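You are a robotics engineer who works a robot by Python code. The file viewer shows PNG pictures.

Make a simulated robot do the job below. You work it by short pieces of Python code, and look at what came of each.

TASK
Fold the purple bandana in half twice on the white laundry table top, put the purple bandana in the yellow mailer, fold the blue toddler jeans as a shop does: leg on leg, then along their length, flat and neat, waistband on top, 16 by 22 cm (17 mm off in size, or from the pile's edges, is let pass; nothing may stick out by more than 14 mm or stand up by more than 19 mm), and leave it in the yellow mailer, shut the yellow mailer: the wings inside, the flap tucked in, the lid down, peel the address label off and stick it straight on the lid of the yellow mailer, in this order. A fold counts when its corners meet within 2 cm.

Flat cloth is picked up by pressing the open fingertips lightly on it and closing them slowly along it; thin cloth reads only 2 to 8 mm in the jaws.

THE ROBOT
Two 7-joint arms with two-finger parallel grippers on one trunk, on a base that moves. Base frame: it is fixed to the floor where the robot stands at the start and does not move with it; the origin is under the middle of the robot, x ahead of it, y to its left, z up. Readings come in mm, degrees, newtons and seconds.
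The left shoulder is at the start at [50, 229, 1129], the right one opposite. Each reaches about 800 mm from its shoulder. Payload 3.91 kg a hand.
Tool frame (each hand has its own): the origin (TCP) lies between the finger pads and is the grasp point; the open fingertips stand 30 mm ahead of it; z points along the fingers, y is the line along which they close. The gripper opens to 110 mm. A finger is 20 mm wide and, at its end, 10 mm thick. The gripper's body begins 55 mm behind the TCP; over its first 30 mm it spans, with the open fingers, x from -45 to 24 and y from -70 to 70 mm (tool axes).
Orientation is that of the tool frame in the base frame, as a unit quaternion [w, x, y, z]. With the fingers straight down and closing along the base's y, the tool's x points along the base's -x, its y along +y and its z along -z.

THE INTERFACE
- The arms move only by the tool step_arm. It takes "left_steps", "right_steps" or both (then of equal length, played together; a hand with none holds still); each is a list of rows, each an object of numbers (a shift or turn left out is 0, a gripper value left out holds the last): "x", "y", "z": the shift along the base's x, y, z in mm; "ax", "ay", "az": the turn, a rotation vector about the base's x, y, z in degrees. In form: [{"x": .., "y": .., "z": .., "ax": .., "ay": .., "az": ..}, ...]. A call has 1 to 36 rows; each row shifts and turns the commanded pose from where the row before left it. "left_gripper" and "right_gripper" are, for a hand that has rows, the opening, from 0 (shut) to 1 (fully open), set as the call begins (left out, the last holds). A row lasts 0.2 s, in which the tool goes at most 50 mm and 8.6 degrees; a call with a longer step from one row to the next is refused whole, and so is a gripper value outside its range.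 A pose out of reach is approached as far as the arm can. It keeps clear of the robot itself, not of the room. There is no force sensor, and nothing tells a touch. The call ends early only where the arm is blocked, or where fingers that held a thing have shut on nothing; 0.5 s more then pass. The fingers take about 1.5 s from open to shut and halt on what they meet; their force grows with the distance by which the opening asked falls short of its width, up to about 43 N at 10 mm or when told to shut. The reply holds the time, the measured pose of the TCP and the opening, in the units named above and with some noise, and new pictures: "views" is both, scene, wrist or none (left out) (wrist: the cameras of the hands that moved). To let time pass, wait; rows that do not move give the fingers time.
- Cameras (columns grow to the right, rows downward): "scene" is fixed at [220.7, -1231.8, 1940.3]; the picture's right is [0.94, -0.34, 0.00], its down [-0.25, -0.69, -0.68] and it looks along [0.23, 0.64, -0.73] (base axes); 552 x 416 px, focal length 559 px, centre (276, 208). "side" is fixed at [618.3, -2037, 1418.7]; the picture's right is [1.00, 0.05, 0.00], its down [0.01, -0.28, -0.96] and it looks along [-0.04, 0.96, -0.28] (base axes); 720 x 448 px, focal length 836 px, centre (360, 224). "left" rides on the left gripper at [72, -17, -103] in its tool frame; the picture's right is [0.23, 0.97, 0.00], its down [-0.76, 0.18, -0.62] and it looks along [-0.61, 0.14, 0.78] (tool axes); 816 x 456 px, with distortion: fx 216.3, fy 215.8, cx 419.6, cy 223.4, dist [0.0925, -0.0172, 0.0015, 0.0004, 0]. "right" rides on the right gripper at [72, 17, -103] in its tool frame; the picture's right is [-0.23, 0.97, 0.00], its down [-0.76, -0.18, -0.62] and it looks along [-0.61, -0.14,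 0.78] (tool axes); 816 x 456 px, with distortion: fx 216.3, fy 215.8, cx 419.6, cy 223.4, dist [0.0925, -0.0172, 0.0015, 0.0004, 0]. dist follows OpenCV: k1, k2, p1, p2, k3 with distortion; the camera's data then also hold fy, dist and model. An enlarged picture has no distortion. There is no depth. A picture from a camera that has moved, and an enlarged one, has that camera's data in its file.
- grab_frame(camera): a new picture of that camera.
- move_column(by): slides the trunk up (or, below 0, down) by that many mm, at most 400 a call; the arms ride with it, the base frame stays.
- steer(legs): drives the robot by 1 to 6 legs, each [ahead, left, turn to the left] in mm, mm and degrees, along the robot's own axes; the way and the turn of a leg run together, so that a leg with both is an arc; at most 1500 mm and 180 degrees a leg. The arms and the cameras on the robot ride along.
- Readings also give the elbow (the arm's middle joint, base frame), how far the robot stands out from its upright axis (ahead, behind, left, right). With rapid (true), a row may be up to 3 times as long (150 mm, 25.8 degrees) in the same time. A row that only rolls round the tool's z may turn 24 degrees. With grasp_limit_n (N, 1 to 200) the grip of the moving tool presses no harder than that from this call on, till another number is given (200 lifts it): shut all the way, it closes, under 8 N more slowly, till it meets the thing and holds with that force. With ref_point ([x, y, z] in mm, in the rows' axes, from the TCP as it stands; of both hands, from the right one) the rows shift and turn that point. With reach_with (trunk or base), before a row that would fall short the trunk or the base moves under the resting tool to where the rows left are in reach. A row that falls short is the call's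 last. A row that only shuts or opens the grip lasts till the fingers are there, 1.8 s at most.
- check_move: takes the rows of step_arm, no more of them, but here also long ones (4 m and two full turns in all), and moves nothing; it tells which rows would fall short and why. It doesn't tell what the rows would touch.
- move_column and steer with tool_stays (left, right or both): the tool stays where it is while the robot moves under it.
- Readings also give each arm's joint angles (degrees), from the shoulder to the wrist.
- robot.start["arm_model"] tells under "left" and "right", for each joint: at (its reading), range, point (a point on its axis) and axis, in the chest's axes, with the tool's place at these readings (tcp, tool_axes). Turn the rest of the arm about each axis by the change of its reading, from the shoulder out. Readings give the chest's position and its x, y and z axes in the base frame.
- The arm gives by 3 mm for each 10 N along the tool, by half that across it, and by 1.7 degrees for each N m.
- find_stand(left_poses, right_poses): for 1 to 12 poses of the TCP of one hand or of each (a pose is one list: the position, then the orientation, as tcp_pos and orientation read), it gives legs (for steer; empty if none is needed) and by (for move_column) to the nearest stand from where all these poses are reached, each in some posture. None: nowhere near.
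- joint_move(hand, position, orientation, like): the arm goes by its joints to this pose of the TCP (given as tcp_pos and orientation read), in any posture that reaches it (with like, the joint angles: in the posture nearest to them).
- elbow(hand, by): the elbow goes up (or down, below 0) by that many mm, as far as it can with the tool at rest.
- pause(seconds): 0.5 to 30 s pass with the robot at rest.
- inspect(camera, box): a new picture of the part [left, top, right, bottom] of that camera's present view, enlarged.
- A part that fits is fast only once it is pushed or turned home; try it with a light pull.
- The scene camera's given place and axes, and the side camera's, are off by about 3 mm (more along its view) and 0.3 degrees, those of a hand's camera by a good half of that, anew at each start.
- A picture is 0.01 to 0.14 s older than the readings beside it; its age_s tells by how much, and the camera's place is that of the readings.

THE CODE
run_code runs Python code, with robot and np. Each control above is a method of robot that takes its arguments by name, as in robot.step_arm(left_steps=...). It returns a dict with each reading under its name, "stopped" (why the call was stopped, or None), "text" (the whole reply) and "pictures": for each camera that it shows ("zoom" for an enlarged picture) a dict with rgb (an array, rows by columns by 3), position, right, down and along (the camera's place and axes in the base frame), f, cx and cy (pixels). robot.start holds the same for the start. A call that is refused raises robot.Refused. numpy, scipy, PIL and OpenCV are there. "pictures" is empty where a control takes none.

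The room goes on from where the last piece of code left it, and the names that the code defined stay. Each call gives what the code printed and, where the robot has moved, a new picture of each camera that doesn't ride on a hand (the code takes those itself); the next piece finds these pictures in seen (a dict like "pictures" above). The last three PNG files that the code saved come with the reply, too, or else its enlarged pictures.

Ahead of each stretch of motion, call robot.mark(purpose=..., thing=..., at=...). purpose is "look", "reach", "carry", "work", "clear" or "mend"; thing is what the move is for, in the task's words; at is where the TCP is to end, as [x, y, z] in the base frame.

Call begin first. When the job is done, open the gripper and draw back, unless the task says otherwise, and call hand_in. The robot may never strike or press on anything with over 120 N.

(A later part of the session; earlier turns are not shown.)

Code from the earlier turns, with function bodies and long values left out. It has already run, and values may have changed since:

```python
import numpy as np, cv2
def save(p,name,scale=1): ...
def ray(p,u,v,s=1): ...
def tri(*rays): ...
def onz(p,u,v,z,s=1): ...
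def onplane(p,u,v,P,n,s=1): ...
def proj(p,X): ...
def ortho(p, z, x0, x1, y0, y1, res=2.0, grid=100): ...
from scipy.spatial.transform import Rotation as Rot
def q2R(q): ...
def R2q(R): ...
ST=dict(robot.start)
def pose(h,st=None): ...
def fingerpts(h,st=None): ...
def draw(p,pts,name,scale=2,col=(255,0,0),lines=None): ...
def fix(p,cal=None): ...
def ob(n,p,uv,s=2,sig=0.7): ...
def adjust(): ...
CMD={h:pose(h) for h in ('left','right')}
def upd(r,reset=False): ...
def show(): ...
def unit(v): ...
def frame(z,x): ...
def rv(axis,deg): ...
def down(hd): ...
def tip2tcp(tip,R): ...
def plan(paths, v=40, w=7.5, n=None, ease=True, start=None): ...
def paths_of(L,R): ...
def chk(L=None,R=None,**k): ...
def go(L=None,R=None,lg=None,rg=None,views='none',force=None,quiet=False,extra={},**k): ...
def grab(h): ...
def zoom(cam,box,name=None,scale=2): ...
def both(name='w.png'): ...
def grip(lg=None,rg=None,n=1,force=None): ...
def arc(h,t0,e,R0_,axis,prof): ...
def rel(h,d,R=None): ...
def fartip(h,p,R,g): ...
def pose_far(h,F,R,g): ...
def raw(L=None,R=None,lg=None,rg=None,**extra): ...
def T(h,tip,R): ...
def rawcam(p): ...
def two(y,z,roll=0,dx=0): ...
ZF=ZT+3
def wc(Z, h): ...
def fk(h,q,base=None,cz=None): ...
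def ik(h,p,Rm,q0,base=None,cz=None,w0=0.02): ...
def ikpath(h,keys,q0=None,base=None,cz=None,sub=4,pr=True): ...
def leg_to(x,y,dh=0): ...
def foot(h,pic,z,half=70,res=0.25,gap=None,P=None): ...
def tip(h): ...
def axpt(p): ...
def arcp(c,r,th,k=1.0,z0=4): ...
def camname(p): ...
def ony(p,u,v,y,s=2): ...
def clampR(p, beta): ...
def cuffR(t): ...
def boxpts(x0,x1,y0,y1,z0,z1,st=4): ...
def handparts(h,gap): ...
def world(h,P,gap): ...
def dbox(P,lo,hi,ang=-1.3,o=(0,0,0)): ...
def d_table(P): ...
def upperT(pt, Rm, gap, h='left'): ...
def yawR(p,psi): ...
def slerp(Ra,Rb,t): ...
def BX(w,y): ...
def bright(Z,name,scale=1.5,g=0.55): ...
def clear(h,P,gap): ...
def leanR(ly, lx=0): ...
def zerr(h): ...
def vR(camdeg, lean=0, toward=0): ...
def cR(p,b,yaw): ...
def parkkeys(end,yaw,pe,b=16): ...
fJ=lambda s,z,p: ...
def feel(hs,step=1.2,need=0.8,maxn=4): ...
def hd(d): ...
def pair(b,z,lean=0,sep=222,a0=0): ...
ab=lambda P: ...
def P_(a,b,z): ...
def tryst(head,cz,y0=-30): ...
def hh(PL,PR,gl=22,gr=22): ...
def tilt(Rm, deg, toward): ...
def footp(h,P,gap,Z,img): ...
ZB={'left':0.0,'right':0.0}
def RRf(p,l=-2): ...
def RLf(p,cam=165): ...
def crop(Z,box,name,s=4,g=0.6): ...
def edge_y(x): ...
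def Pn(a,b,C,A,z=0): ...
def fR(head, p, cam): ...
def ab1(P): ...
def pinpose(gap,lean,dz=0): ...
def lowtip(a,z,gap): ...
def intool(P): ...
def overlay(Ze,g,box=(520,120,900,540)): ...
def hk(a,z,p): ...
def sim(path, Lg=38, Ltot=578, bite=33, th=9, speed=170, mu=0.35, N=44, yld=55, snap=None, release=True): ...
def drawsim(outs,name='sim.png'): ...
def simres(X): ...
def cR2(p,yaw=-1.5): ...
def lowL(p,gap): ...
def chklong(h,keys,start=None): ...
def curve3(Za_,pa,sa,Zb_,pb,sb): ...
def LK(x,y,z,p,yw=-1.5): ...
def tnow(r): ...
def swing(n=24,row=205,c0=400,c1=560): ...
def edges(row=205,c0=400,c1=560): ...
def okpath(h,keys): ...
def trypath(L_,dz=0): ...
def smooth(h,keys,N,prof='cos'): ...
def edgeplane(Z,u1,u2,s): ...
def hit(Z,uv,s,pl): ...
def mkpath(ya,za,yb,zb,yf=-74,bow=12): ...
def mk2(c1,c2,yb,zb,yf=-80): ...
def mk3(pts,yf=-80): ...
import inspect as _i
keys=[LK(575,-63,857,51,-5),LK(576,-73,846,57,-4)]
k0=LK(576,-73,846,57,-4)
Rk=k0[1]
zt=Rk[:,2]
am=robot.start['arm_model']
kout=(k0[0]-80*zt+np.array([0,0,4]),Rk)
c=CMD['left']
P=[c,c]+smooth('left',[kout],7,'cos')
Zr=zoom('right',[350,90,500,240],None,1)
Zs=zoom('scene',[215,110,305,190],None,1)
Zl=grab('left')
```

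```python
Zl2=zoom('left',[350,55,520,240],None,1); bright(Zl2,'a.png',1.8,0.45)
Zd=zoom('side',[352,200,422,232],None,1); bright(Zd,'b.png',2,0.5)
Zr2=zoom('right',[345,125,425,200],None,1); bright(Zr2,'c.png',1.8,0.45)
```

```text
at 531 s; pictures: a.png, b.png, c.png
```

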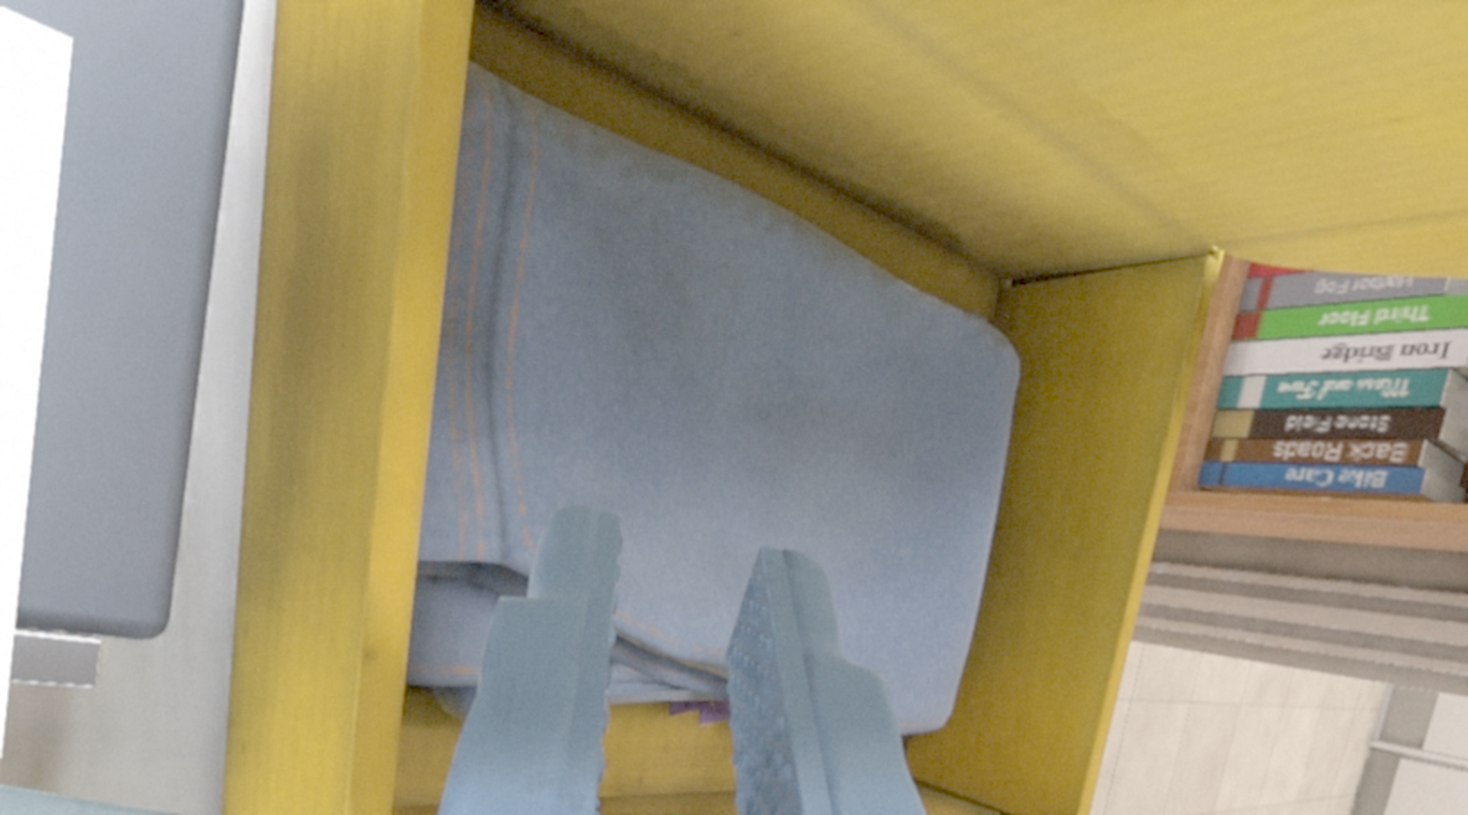

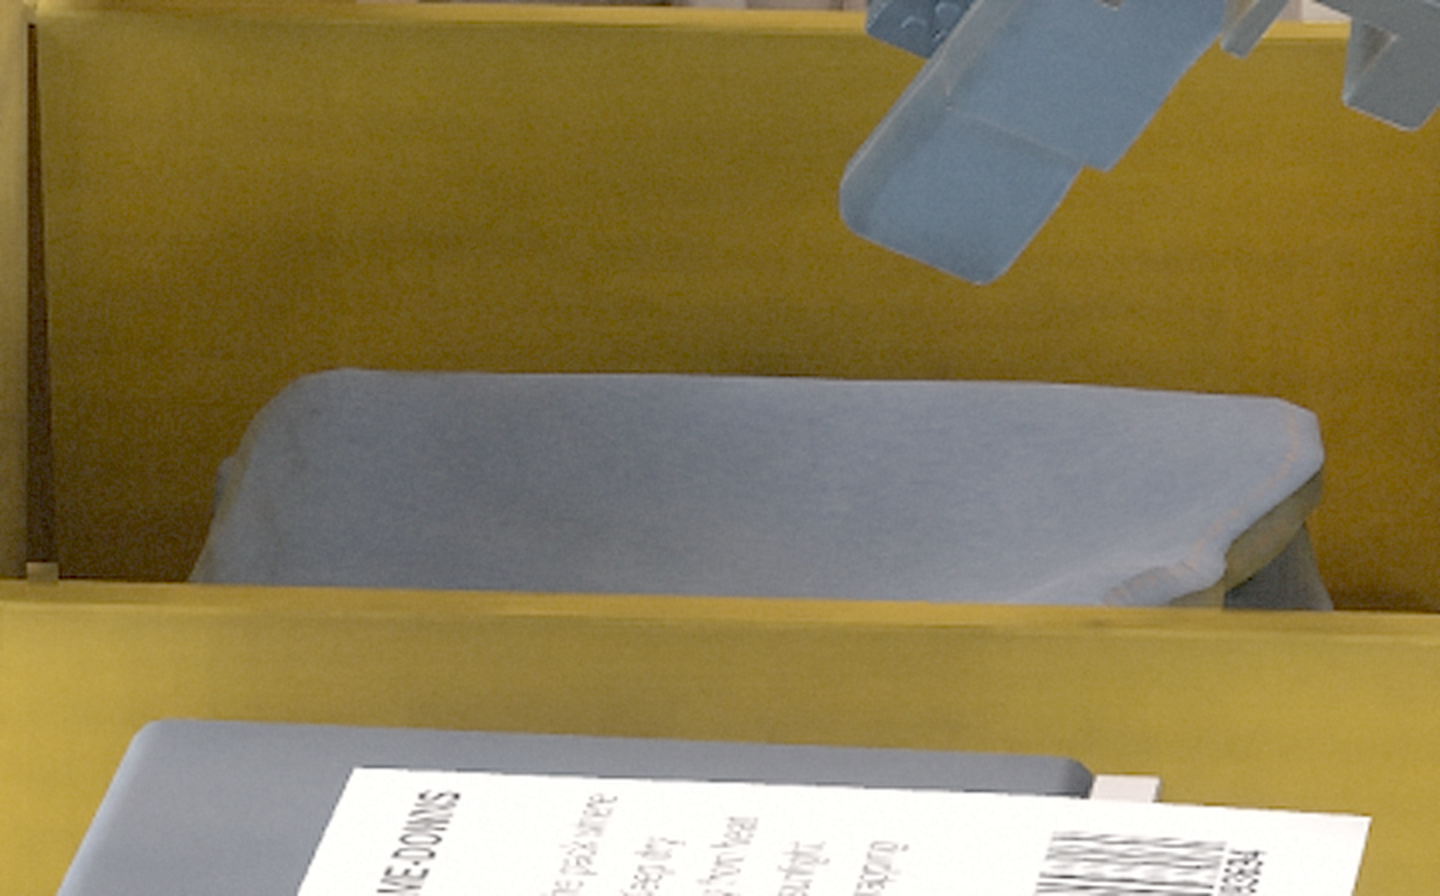

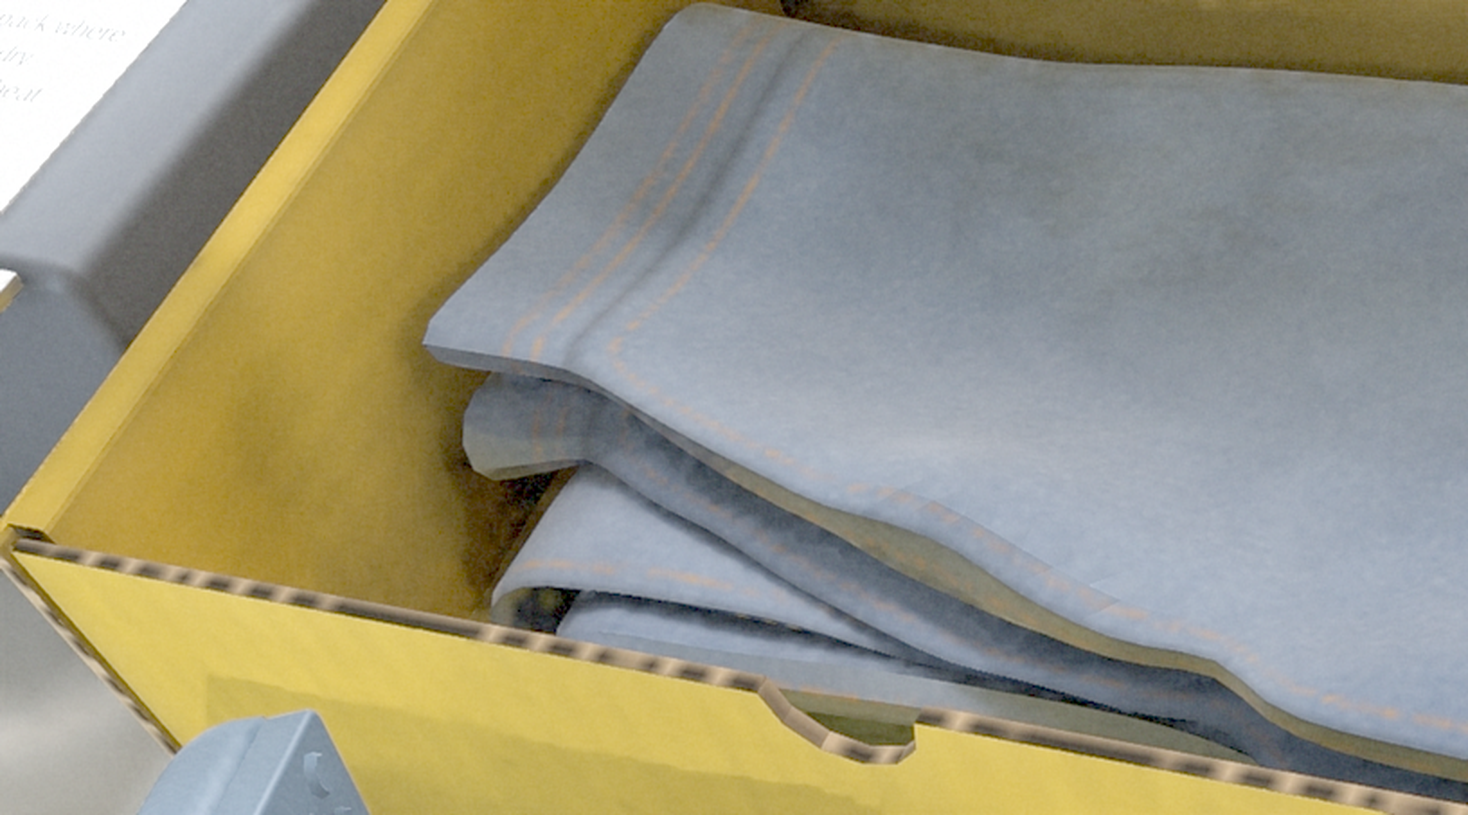

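```python
A=[(835,45),(800,100),(755,180),(715,240),(665,295),(630,325)]
B=[(537,100),(532,170),(522,260),(515,340),(511,410),(516,480),(527,545),(535,570)]
for a,c in zip(A,curve3(Zr2,A,1.8,Zl2,B,1.8)): print('inner',a,c)
A=[(770,40),(735,95),(690,165),(640,235),(580,295),(540,345),(538,360)]
B=[(491,90),(487,160),(477,260),(470,340),(470,420),(476,490),(483,560),(484,575)]
res=curve3(Zr2,A,1.8,Zl2,B,1.8)
for a,c in zip(A,res): print('outer',a,c)
print('waist corner', tri(ray(Zr2,570,368,1.8),ray(Zl2,505,566,1.8)))
print('nose2 corner', tri(ray(Zs,560,160,2),ray(Zd,1290,400,2)))
print('nose2 crotch', tri(ray(Zl2,1005,335,1.8),ray(Zd,310,375,2)), tri(ray(Zr,965,205,1.6),ray(Zd,330,370,2)))
for uv in [(426,340),(500,245),(590,135),(670,20)]:
    print('edge',uv,[np.round(onz(Zr2,*uv,z,1.8)) for z in (815,820,825,830)])
for uv in [(465,440),(485,472)]:
    print('low edge',uv,[np.round(onz(Zr2,*uv,z,1.8)) for z in (805,810,815,820)])
```

```text
inner (835, 45) (array([519.5, -94.1, 817.7]), [1.8, 1.8])
inner (800, 100) (array([531.5, -95. , 817.4]), [0.0, 0.0])
inner (755, 180) (array([551.7, -95.1, 817.1]), [0.1, 0.1])
inner (715, 240) (array([567. , -95.5, 817.6]), [0.1, 0.1])
inner (665, 295) (array([583.4, -96.4, 820.3]), [0.0, 0.0])
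inner (630, 325) (array([593.8, -96.6, 823.5]), [0.0, 0.0])
outer (770, 40) (array([ 521.8, -105.9,  819.5]), [2.1, 2.1])
outer (735, 95) (array([ 533. , -106.9,  819. ]), [0.0, 0.0])
outer (690, 165) (array([ 551.7, -107.1,  819.4]), [0.1, 0.1])
outer (640, 235) (array([ 570.3, -107.8,  820.3]), [0.1, 0.1])
outer (580, 295) (array([ 589.2, -108.3,  824.3]), [0.1, 0.1])
outer (540, 345) (array([ 603.8, -107.1,  827.4]), [0.1, 0.1])
outer (538, 360) (array([ 606.3, -106.4,  826.8]), [0.1, 0.1])
waist corner (array([616.3, -97.1, 831.2]), [4.8, 4.8])
nose2 corner (array([655.4,  91.5, 818.9]), [0.0, 0.0])
nose2 crotch (array([531.1,  82.8, 822.2]), [1.4, 1.4]) (array([530.5,  85.8, 825. ]), [2.8, 2.8])
edge (426, 340) [array([ 594., -142.,  815.]), array([ 598., -137.,  820.]), array([ 603., -131.,  825.]), array([ 608., -126.,  830.])]
edge (500, 245) [array([ 570., -139.,  815.]), array([ 575., -134.,  820.]), array([ 580., -129.,  825.]), array([ 585., -123.,  830.])]
edge (590, 135) [array([ 541., -135.,  815.]), array([ 547., -130.,  820.]), array([ 552., -125.,  825.]), array([ 558., -120.,  830.])]
edge (670, 20) [array([ 509., -134.,  815.]), array([ 516., -128.,  820.]), array([ 522., -123.,  825.]), array([ 528., -118.,  830.])]
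low edge (465, 440) [array([ 606., -132.,  805.]), array([ 610., -127.,  810.]), array([ 614., -122.,  815.]), array([ 619., -118.,  820.])]
low edge (485, 472) [array([ 612., -125.,  805.]), array([ 617., -120.,  810.]), array([ 621., -115.,  815.]), array([ 625., -110.,  820.])]
at 531 s; pictures: none, as the robot has not moved
```

```python
for uv,z in [((725,565),793),((668,472),790),((745,560),786),((682,467),786),((660,578),806),((663,470),803),((638,583),815),((640,470),812),((612,400),812),((612,300),812),((626,255),816),((585,180),818)]:
    print('S',uv,np.round(onz(Zs,*uv,z,2)))
for uv,z in [((410,686),800),((488,688),797),((465,715),785),((440,690),785),((612,680),792),((612,700),786),((720,702),786),((905,735),815),((945,725),815)]:
    print('L',uv,np.round(onz(Zl2,*uv,z,1.8)))
print('ply2 edge tri', [c for c in curve3(Zs,[(720,556),(700,525),(680,492)],2,Zr2,[(520,585),(600,590),(700,605),(800,625),(900,660),(950,668)],1.8)])
print('top low edge tri', [c for c in curve3(Zs,[(660,575),(662,520),(663,475)],2,Zr2,[(590,462),(700,530),(800,590),(900,650),(1000,690)],1.8)])
print('top up edge tri', [c for c in curve3(Zs,[(638,580),(640,520),(640,470)],2,Zr2,[(570,375),(640,420),(750,485),(850,530),(950,590),(1050,640)],1.8)])
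# walls
for uv in [(50,540),(230,280),(420,5)]: print('wall inner top',np.round(onz(Zr2,*uv,857,1.8)))
for uv in [(392,810),(430,400),(473,20)]: print('wall inner top L',np.round(onz(Zl2,*uv,857,1.8)))
for uv in [(1090,810),(1165,500),(1222,255)]: print('+y wall top L',np.round(onz(Zl2,*uv,859,1.8)))
for uv in [(1160,30),(1120,180),(1075,330)]: print('+y wall inner top R',np.round(onz(Zr,*uv,857,1.6)))
```

```text
S (725, 565) [651. -69. 793.]
S (668, 472) [650. -22. 790.]
S (745, 560) [660. -62. 786.]
S (682, 467) [656. -17. 786.]
S (660, 578) [627. -81. 806.]
S (663, 470) [644. -35. 803.]
S (638, 583) [617. -90. 815.]
S (640, 470) [634. -42. 812.]
S (612, 400) [637. -10. 812.]
S (612, 300) [652.  32. 812.]
S (626, 255) [661.  46. 816.]
S (585, 180) [660.  81. 818.]
L (410, 686) [ 654. -106.  800.]
L (488, 688) [656. -82. 797.]
L (465, 715) [666. -82. 785.]
L (440, 690) [659. -90. 785.]
L (612, 680) [654. -38. 792.]
L (612, 700) [662. -32. 786.]
L (720, 702) [663.  13. 786.]
L (905, 735) [670.  79. 815.]
L (945, 725) [667. 102. 815.]
ply2 edge tri [(array([642.3, -88.1, 815.9]), [0.1, 0.1]), (array([641.4, -73.4, 815.5]), [0.1, 0.1]), (array([641.1, -57.5, 814.6]), [0.0, 0.0])]
top low edge tri [(array([621.3, -93.1, 819.9]), [1.2, 1.2]), (array([628.7, -77.3, 824.6]), [0.0, 0.0]), (array([636. , -57.4, 822.6]), [0.0, 0.0])]
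top up edge tri [(array([611.5, -99.3, 827.1]), [2.3, 2.3]), (array([618.7, -87. , 836. ]), [0.0, 0.0]), (array([627.1, -63. , 832. ]), [0.0, 0.0])]
wall inner top [ 678. -137.  857.]
wall inner top [ 625. -138.  857.]
wall inner top [ 562. -138.  857.]
wall inner top L [ 666. -135.  857.]
wall inner top L [ 590. -133.  857.]
wall inner top L [ 529. -131.  857.]
+y wall top L [689. 138. 859.]
+y wall top L [577. 140. 859.]
+y wall top L [498. 139. 859.]
+y wall inner top R [483. 134. 857.]
+y wall inner top R [552. 132. 857.]
+y wall inner top R [611. 128. 857.]
at 531 s; pictures: none, as the robot has not moved
```

```python
print('front -y corner', tri(ray(Zr,127,406,1.6),ray(Zs,941,540,2)), np.round(onz(Zr,127,406,858.5,1.6)), np.round(onz(Zs,941,540,858.5,2),1))
print('back -y corner', tri(ray(Zr,413,16,1.6),ray(Zs,218,697,2)), np.round(onz(Zr,413,16,858.5,1.6)), np.round(onz(Zs,218,697,858.5,2),1))
print('front +y corner', np.round(onz(Zr,1046,568,858.5,1.6)))
print('back +y corner', tri(ray(Zr,1190,22,1.6),ray(Zl2,1222,252,1.8)), tri(ray(Zr,1190,22,1.6),ray(Zs,155,45,2)))
print('floor corner +y back', tri(ray(Zr,1100,235,1.6),ray(Zl2,1010,283,1.8)))
print('floor corner +y front', np.round(onz(Zs,634,174,780.6,2)), np.round(onz(Zl2,1010,815,780.6,1.8)), np.round(onz(Zl2,918,780,780.6,1.8)))
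print('floor corner -y back', np.round(onz(Zr,484,170,780.6,1.6)),np.round(onz(Zr2,790,8,780.6,1.8)))
```

```text
front -y corner (array([ 683.4, -144.7,  858.8]), [2.5, 2.5]) [ 681. -144.  858.] [ 685.7 -145.7  858.5]
back -y corner (array([ 479.6, -137.8,  860.2]), [2.5, 2.5]) [ 473. -140.  858.] [ 481.5 -138.6  858.5]
front +y corner [687. 133. 858.]
back +y corner (array([494.5, 140.5, 862. ]), [4.1, 4.1]) (array([534.9, 131.9, 878.4]), [13.8, 13.8])
floor corner +y back (array([501.1, 127.4, 791.3]), [3.3, 3.3])
floor corner +y front [690. 122. 781.] [724. 221. 781.] [701. 141. 781.]
floor corner -y back [ 463. -141.  781.] [ 460. -143.  781.]
at 531 s; pictures: none, as the robot has not moved
```

```python
RLp=vR(180,17,-42); RRd=vR(180,20,0)
pinT=np.array([640.,-88,796]); drT=np.array([582.,40,804])
Lk=[T('left',pinT+np.array([4,-8,75]),RLp),T('left',pinT+np.array([5,-3,25]),RLp),T('left',pinT,RLp)]
Rk_=[T('right',np.array([660.,55,925]),vR(185,45,10)),T('right',drT+np.array([8,0,45]),RRd),T('right',drT,RRd),T('right',drT+np.array([0,16,0]),RRd)]
for k in Lk: print('L',clear('left',k,0))
for k in Rk_: print('R',clear('right',k,20))
print(hh(Lk[-1],Rk_[2],0,20))
print(okpath('left',Lk)[:400]); print(okpath('right',Rk_)[:400])
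ikpath('left',Lk); ikpath('right',Rk_);
print(ZB)
```

```text
L {'wall-y': (23, 'f-'), 'wall+y': (207, 'rail'), 'front': (26, 'f-'), 'lid': (81, 'cam'), 'disp': (65, 'f-')}
L {'wall-y': (13, 'f-'), 'wall+y': (183, 'rail'), 'front': (13, 'f-'), 'lid': (82, 'cam'), 'disp': (38, 'rail')}
L {'wall-y': (4, 'rail'), 'wall+y': (175, 'rail'), 'front': (4, 'rail'), 'lid': (77, 'cam'), 'disp': (16, 'rail')}
R {'wall-y': (173, 'f-'), 'wall+y': (76, 'f+'), 'front': (59, 'f+'), 'lid': (159, 'f+'), 'disp': (216, 'f-')}
R {'wall-y': (127, 'rail'), 'wall+y': (61, 'f+'), 'front': (57, 'back'), 'lid': (46, 'cam'), 'disp': (168, 'rail')}
R {'wall-y': (112, 'rail'), 'wall+y': (33, 'rail'), 'front': (27, 'back'), 'lid': (38, 'cam'), 'disp': (156, 'rail')}
R {'wall-y': (128, 'rail'), 'wall+y': (21, 'rail'), 'front': (27, 'back'), 'lid': (38, 'cam'), 'disp': (171, 'rail')}
(35, 'rail', 'rail')
every row is in reach
every row is in reach
left [ 654. -100.  899.] q [  82.    1.  -93.   60. -102.   68.   65.] err 0.0 0.0 elb [ 852. -392. 1116.]
left [655. -95. 849.] q [  77.   -1.  -94.   55. -105.   64.   64.] err 0.0 0.0 elb [ 858. -379. 1088.]
left [650. -92. 824.] q [  74.   -4.  -94.   50. -106.   62.   61.] err 0.0 0.0 elb [ 864. -366. 1073.]
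right [682.  60. 954.] q [  40.   49.  -40.  113. -141.   70.   41.] err 0.0 0.0 elb [1037.  269. 1006.]
right [602.  42. 885.] q [  70.   32.  -73.   71. -119.   73.   36.] err 0.0 0.0 elb [ 925.  196. 1071.]
right [594.  42. 840.] q [  73.   30.  -87.   65. -113.   62.   37.] err 0.0 0.0 elb [ 916.  186. 1080.]
right [594.  58. 840.] q [  75.   31.  -91.   64. -110.   60.   36.] err 0.0 0.0 elb [ 918.  194. 1088.]
{'left': 0.0, 'right': 0.0}
at 531 s; pictures: scene, side
```

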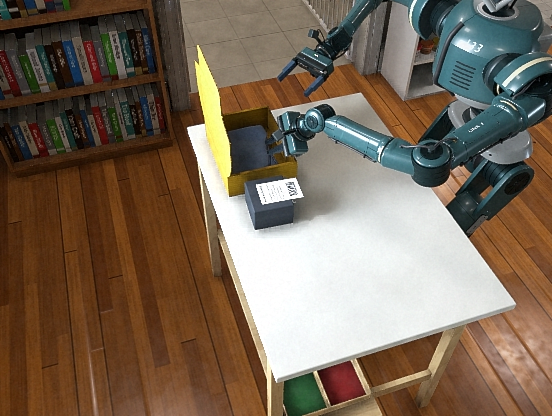

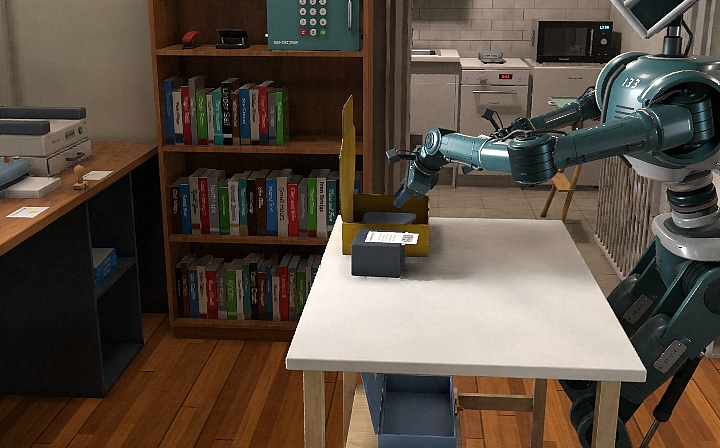

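```python
for ln,tw in [(12,-15),(13,0),(10,-20),(11,-10),(8,-20)]:
    R_=vR(180,ln,tw); k=T('left',pinT-np.array([0,0,3]),R_)
    print(ln,tw,clear('left',k,0),hh(k,Rk_[2],0,20),okpath('left',[T('left',pinT+np.array([4,-8,75]),R_),k])[:80]); ikpath('left',[k])
```

```text
12 -15 {'wall-y': (9, 'rail'), 'wall+y': (162, 'rail'), 'front': (9, 'back'), 'lid': (75, 'cam'), 'disp': (28, 'rail')} (21, 'rail', 'rail') every row is in reach
left [650. -88. 822.] q [  74.  -12.  -95.   38. -106.   68.   57.] err 0.0 0.0 elb [ 874. -324. 1077.]
13 0 {'wall-y': (11, 'rail'), 'wall+y': (157, 'rail'), 'front': (9, 'back'), 'lid': (78, 'cam'), 'disp': (34, 'rail')} (16, 'rail', 'rail') every row is in reach
left [650. -86. 822.] q [  75.  -14.  -96.   36. -109.   69.   58.] err 0.0 0.0 elb [ 878. -313. 1078.]
10 -20 {'wall-y': (11, 'rail'), 'wall+y': (163, 'rail'), 'front': (10, 'back'), 'lid': (69, 'cam'), 'disp': (28, 'rail')} (21, 'rail', 'rail') every row is in reach
left [648. -88. 822.] q [  74.  -14.  -94.   34. -104.   69.   53.] err 0.0 0.0 elb [ 877. -316. 1078.]
11 -10 {'wall-y': (11, 'rail'), 'wall+y': (160, 'rail'), 'front': (10, 'back'), 'lid': (73, 'cam'), 'disp': (30, 'rail')} (19, 'rail', 'rail') every row is in reach
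left [649. -87. 822.] q [  74.  -14.  -95.   35. -106.   69.   55.] err 0.0 0.0 elb [ 877. -314. 1078.]
8 -20 {'wall-y': (12, 'rail'), 'wall+y': (162, 'rail'), 'front': (12, 'back'), 'lid': (65, 'cam'), 'disp': (29, 'rail')} (20, 'rail', 'rail') every row is in reach
left [647. -88. 822.] q [  74.  -16.  -93.   28. -103.   70.   49.] err 0.1 0.0 elb [ 882. -301. 1079.]
at 531 s; pictures: scene, side
```

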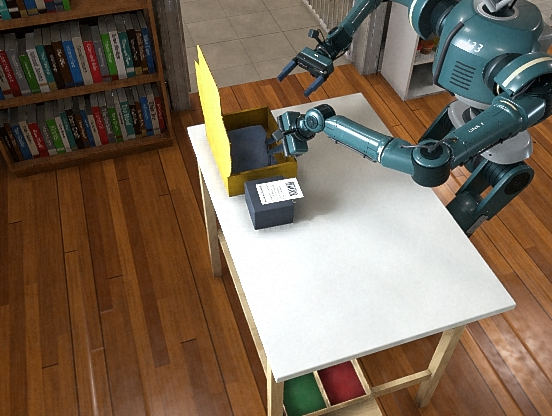

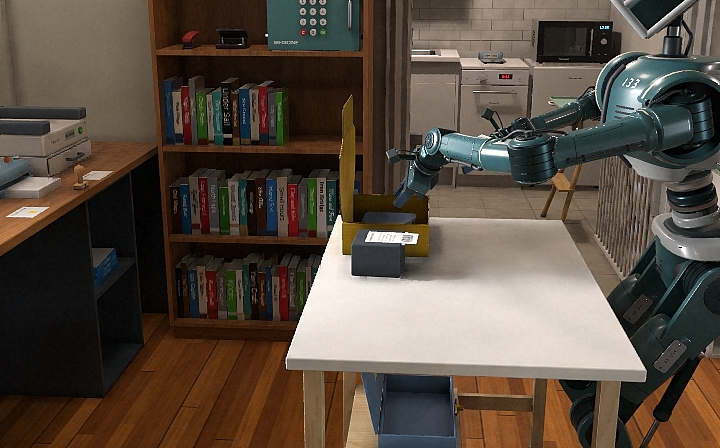

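```python
RLp=vR(180,12,-20); drT=np.array([582.,44,804])
kl=T('left',pinT+np.array([3,-3,62]),RLp); kr=[T('right',np.array([665.,60,925]),vR(190,45,10)),T('right',drT+np.array([10,0,70]),RRd)]
robot.mark(purpose='reach', thing='blue toddler jeans', at=[float(v) for v in np.round(kl[0])])
N=14
PL=smooth('left',[T('left',np.array([632.,-100,890]),slerp(CMD['left'][1],RLp,0.6)),kl],N,'cos'); PR=smooth('right',kr,N,'cos')
print(min(hh(a,b,10,60)[0] for a,b in zip(PL,PR)), min(min(v[0] for v in clear('left',a,20).values()) for a in PL), min(min(v[0] for v in clear('right',a,60).values()) for a in PR))
print(max(np.degrees(Rot.from_matrix(PR[i+1][1]@PR[i][1].T).magnitude()) for i in range(N-1)))
```

```text
29 15 43
7.86558568205687
at 531 s; pictures: none, as the robot has not moved
```

```python
r=raw(L=PL,R=PR,lg=0,rg=20)
print(tip('left'),tip('right'))
Zl=wc(grab('left'),'left'); bright(Zl,'a.png',1.8,0.5)
Zr=wc(grab('right'),'right'); bright(Zr,'b.png',1.8,0.5)
```

```text
left [651.9 -91.5 887.2] err [-0.5  0.1  0.6] [0.  0.2 0.2] gap 0.0 elb [861.9, -348.1, 1113.0] q [81.5, -7.3, -93.5, 48.4, -102.6, 73.2, 60.9]
right [604.3  45.6 909. ] err [ 0.5 -0.1 -0.8] [ 0.1 -0.2  0.1] gap 20.4 elb [933.1, 176.0, 1029.2] q [60.0, 27.2, -50.0, 72.5, -133.3, 86.0, 28.6]
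t 533.6 base [1217.4, -193.2, 177.6] chest [1219.6, -193.0, 1159.4] out [680.0, 300.0, 300.0, 430.0] stopped None
[642.42135573 -90.88159787 858.57819608] [592.6328184   43.94878922 873.17543556]
at 534 s; pictures: scene, side, a.png, b.png
```

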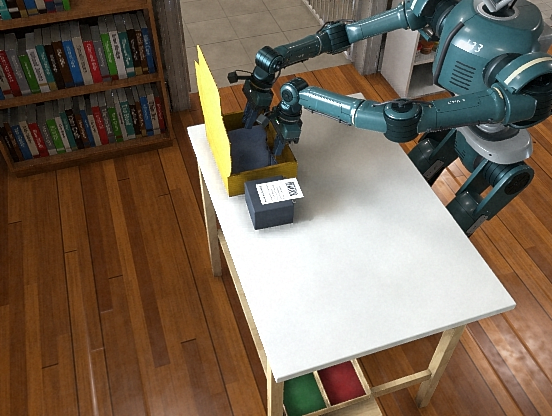

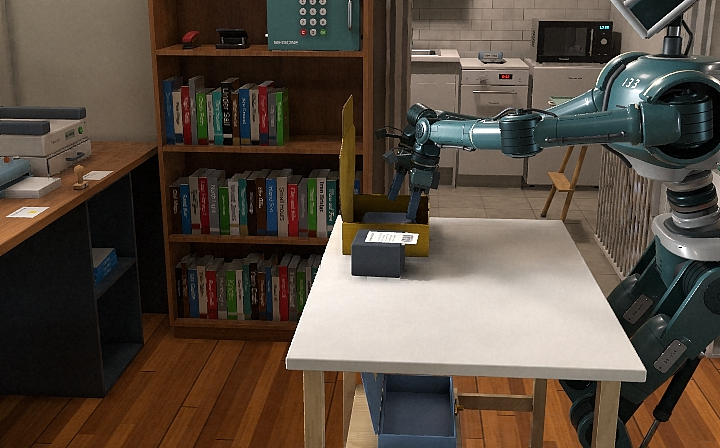

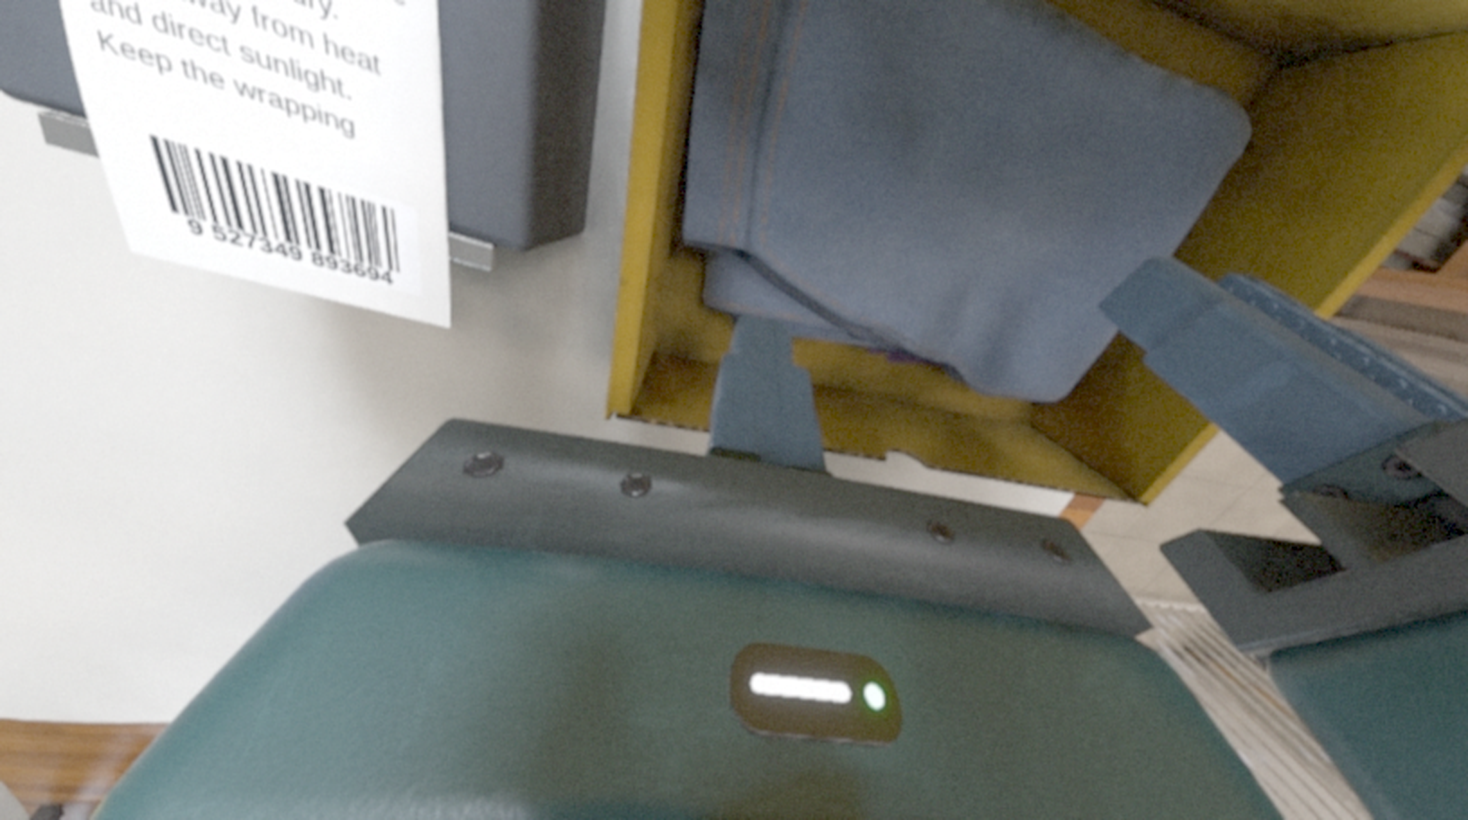

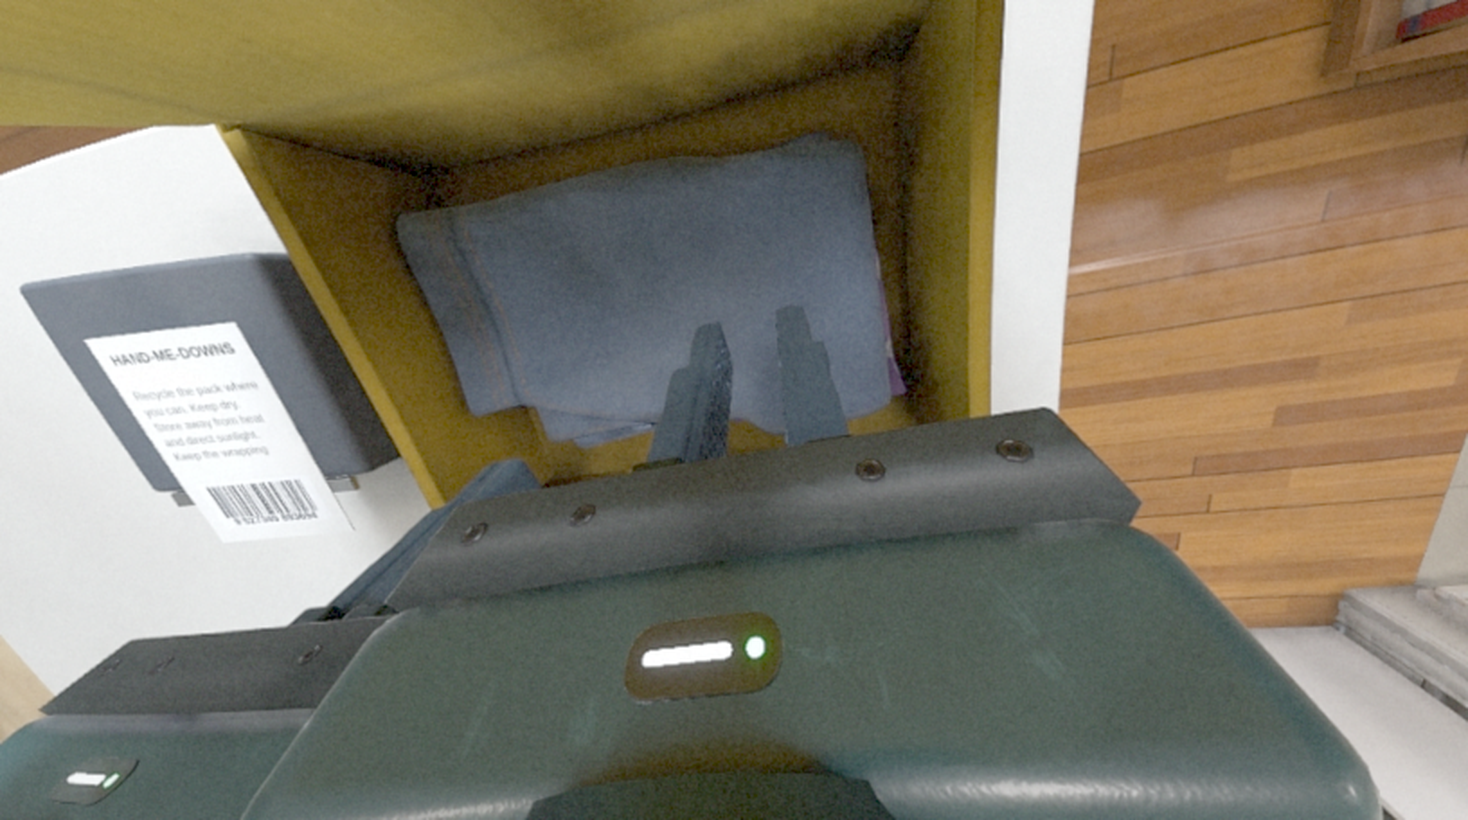

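```python
ZlA=wc(zoom('left',[330,0,540,240],None,1),'left'); bright(ZlA,'a.png',1.8,0.5)
ZrA=wc(zoom('right',[200,50,540,280],None,1),'right'); bright(ZrA,'b.png',1.8,0.5)
```

```text
at 534 s; pictures: a.png, b.png
```

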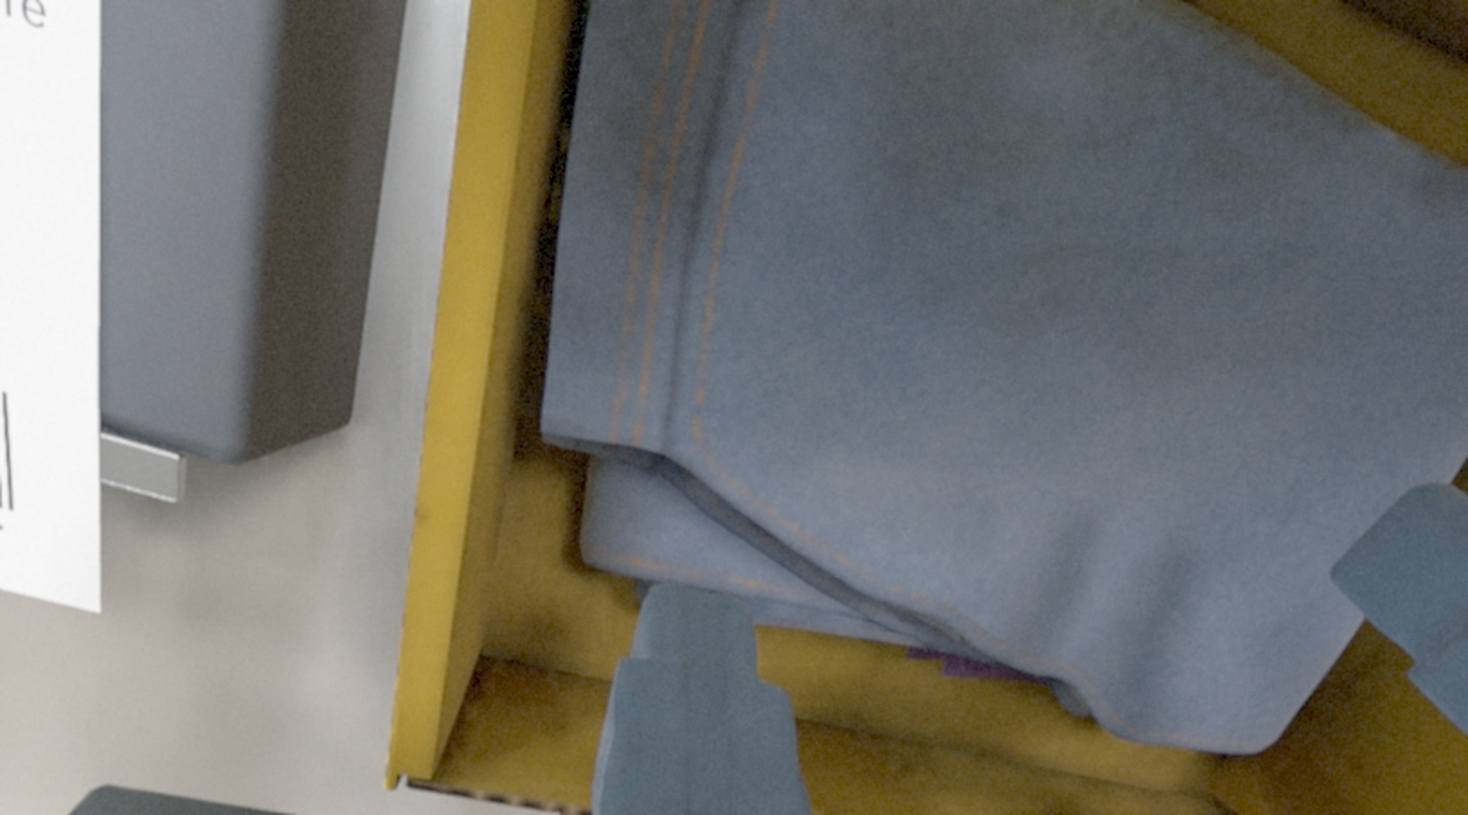

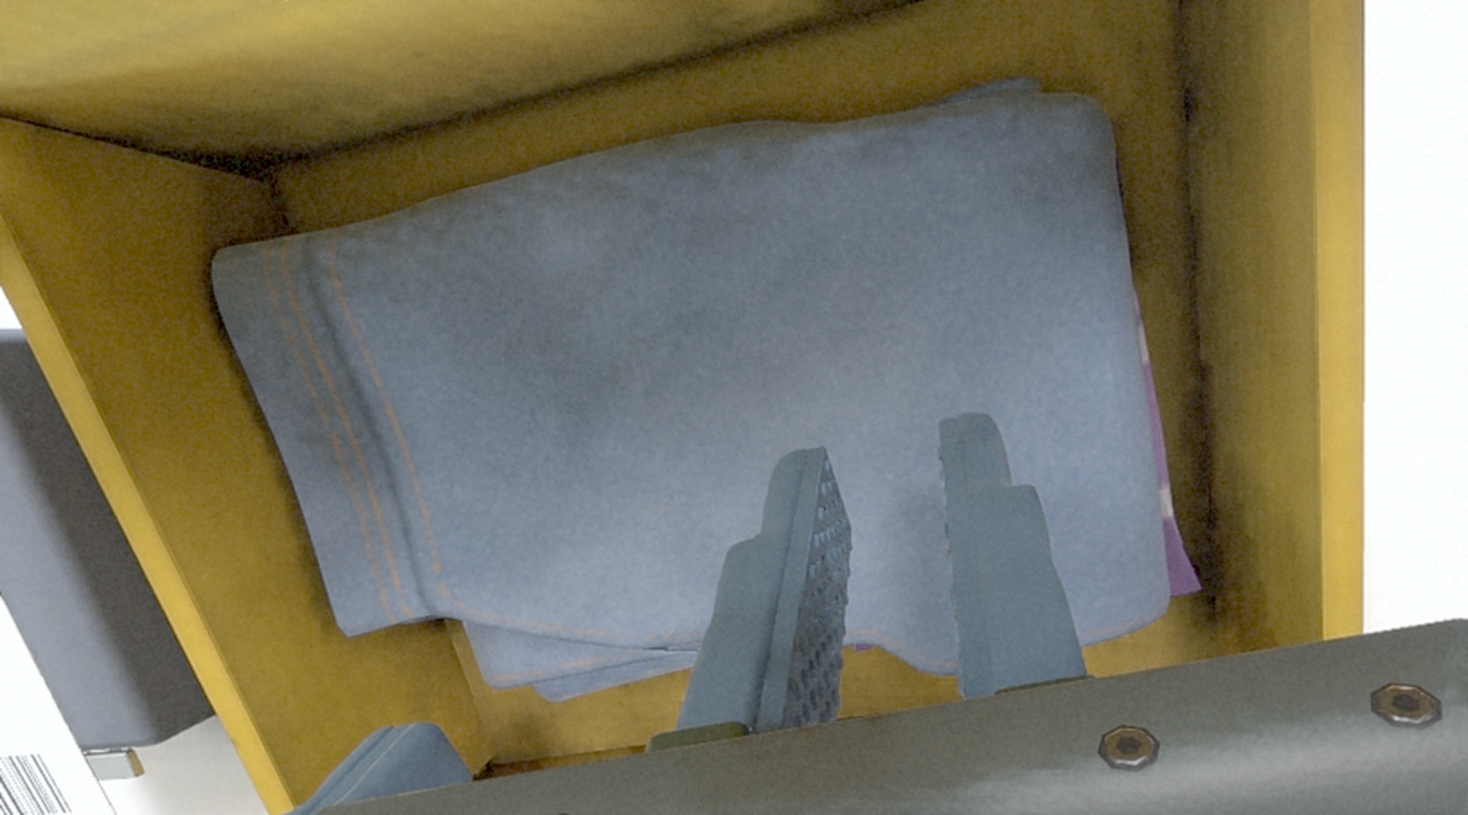

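```python
s=1.8
print('waist corner',tri(ray(ZlA,541,436,s),ray(ZrA,347,636,s)))
print('fold1 corner',tri(ray(ZlA,585,562,s),ray(ZrA,492,686,s)))
print('fold1 inner leg',tri(ray(ZlA,640,600,s),ray(ZrA,552,700,s)))
print('nose2 corner',tri(ray(ZlA,1268,750,s),ray(ZrA,1165,612,s)))
print('floor corner -y front',tri(ray(ZlA,481,656,s),ray(ZrA,492,764,s)), onz(ZlA,481,656,ZF,s))
for uv in [(541,430),(556,250),(590,5)]: print('waist L',onz(ZlA,*uv,822,s).round(1))
for uv in [(582,550),(590,470)]: print('fold1 L',onz(ZlA,*uv,798,s).round(1))
for uv in [(435,775),(490,400),(535,10)]: print('wall top inner L',onz(ZlA,*uv,856,s).round(1))
for uv in [(388,788),(428,400),(468,10)]: print('wall top outer L',onz(ZlA,*uv,856,s).round(1))
for uv in [(481,656),(500,540),(513,450)]: print('wall foot L',onz(ZlA,*uv,ZF,s).round(1))
for uv in [(1113,130),(1135,300),(1155,450),(1168,590)]: print('nose2 R',onz(ZrA,*uv,810,s).round(1))
for uv in [(1184,50),(1200,350),(1212,560)]: print('+y wall foot R',onz(ZrA,*uv,ZF,s).round(1))
for uv in [(1310,20),(1322,630),(1363,20),(1363,630)]: print('+y wall top R',onz(ZrA,*uv,856,s).round(1))
for uv in [(213,270),(270,430),(340,625)]: print('waist R',onz(ZrA,*uv,822,s).round(1))
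for uv in [(220,246),(400,212),(600,152),(760,122),(880,115),(1020,78),(1090,97)]: print('seam R',onz(ZrA,*uv,805,s).round(1))
print('bandana corner',onz(ZrA,1200,592,783,s).round(1))
```

```text
waist corner (array([ 614.4, -126.1,  822.1]), [2.8, 2.8])
fold1 corner (array([ 646.8, -110.8,  793.4]), [2.7, 2.7])
fold1 inner leg (array([655.6, -93.8, 791.1]), [2.1, 2.1])
nose2 corner (array([656. , 103.5, 813.3]), [4.2, 4.2])
floor corner -y front (array([ 683.8, -135.9,  777.1]), [4.2, 4.2]) [ 686.9 -135.5  780.6]
waist L [ 616. -126.  822.]
waist L [ 582.8 -127.9  822. ]
waist L [ 545.5 -127.7  822. ]
fold1 L [ 645.5 -112.1  798. ]
fold1 L [ 625.3 -113.5  798. ]
wall top inner L [ 685.2 -137.   856. ]
wall top inner L [ 609.4 -134.1  856. ]
wall top inner L [ 557.3 -133.8  856. ]
wall top outer L [ 690.  -146.3  856. ]
wall top outer L [ 611.7 -144.2  856. ]
wall top outer L [ 559.7 -142.9  856. ]
wall foot L [ 686.9 -135.5  780.6]
wall foot L [ 651.5 -134.2  780.6]
wall foot L [ 627.1 -133.8  780.6]
nose2 R [532.1 104.8 810. ]
nose2 R [570.  105.3 810. ]
nose2 R [607.6 106.  810. ]
nose2 R [646.5 105.1 810. ]
+y wall foot R [513.4 130.5 780.6]
+y wall foot R [587.4 127.5 780.6]
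+y wall foot R [650.1 125.2 780.6]
+y wall top R [531.  130.3 856. ]
+y wall top R [645.  126.8 856. ]
+y wall top R [533.1 138.9 856. ]
+y wall top R [646.6 135.2 856. ]
waist R [ 513.9 -117.   822. ]
waist R [ 553.1 -121.2  822. ]
waist R [ 608.1 -126.8  822. ]
seam R [ 504.3 -127.1  805. ]
seam R [508.  -74.4 805. ]
seam R [507.1 -17.8 805. ]
seam R [510.1  23.5 805. ]
seam R [515.4  52.4 805. ]
seam R [515.7  86.2 805. ]
seam R [523.3 101.5 805. ]
bandana corner [658.9 120.1 783. ]
at 534 s; pictures: none, as the robot has not moved
```

```python
kl=T('left',np.array([640.,-89,799]),RLp); kr=T('right',np.array([580.,42,804]),RRd)
robot.mark(purpose='work', thing='blue toddler jeans', at=[float(v) for v in np.round(kr[0])])
N=9
PL=smooth('left',[T('left',np.array([644.,-90,825]),RLp),kl],N,'cos'); PR=smooth('right',[T('right',np.array([581.,42,826]),RRd),kr],N,'cos')
r=raw(L=PL,R=PR)
print(tip('left'),tip('right'),zerr('left'),zerr('right'))
Zl=wc(zoom('left',[330,0,540,240],None,1),'left'); bright(Zl,'a.png',1.5,0.5)
Zr=wc(zoom('right',[150,30,600,280],None,1),'right'); bright(Zr,'b.png',1.5,0.5)
```

```text
left [649.7 -89.5 828. ] err [0.3 0.1 0.4] [0.1 0.2 0.2] gap 0.0 elb [873.0, -330.0, 1082.0] q [75.5, -10.9, -95.7, 39.7, -104.4, 67.3, 57.3]
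right [592.1  43.3 840. ] err [ 0.3 -0.4  0.2] [0.1 0.  0.1] gap 20.4 elb [935.3, 158.0, 1010.1] q [56.6, 23.7, -52.5, 63.1, -135.7, 75.9, 26.2]
t 535.7 base [1217.4, -193.2, 177.6] chest [1219.8, -193.1, 1159.4] out [690.0, 300.0, 300.0, 410.0] stopped None
[640.22149225 -88.82207858 799.38252904] [580.32170998  41.64863554 804.2157067 ] 0.3555719779857327 0.20922137642276084
at 536 s; pictures: scene, side, a.png, b.png
```

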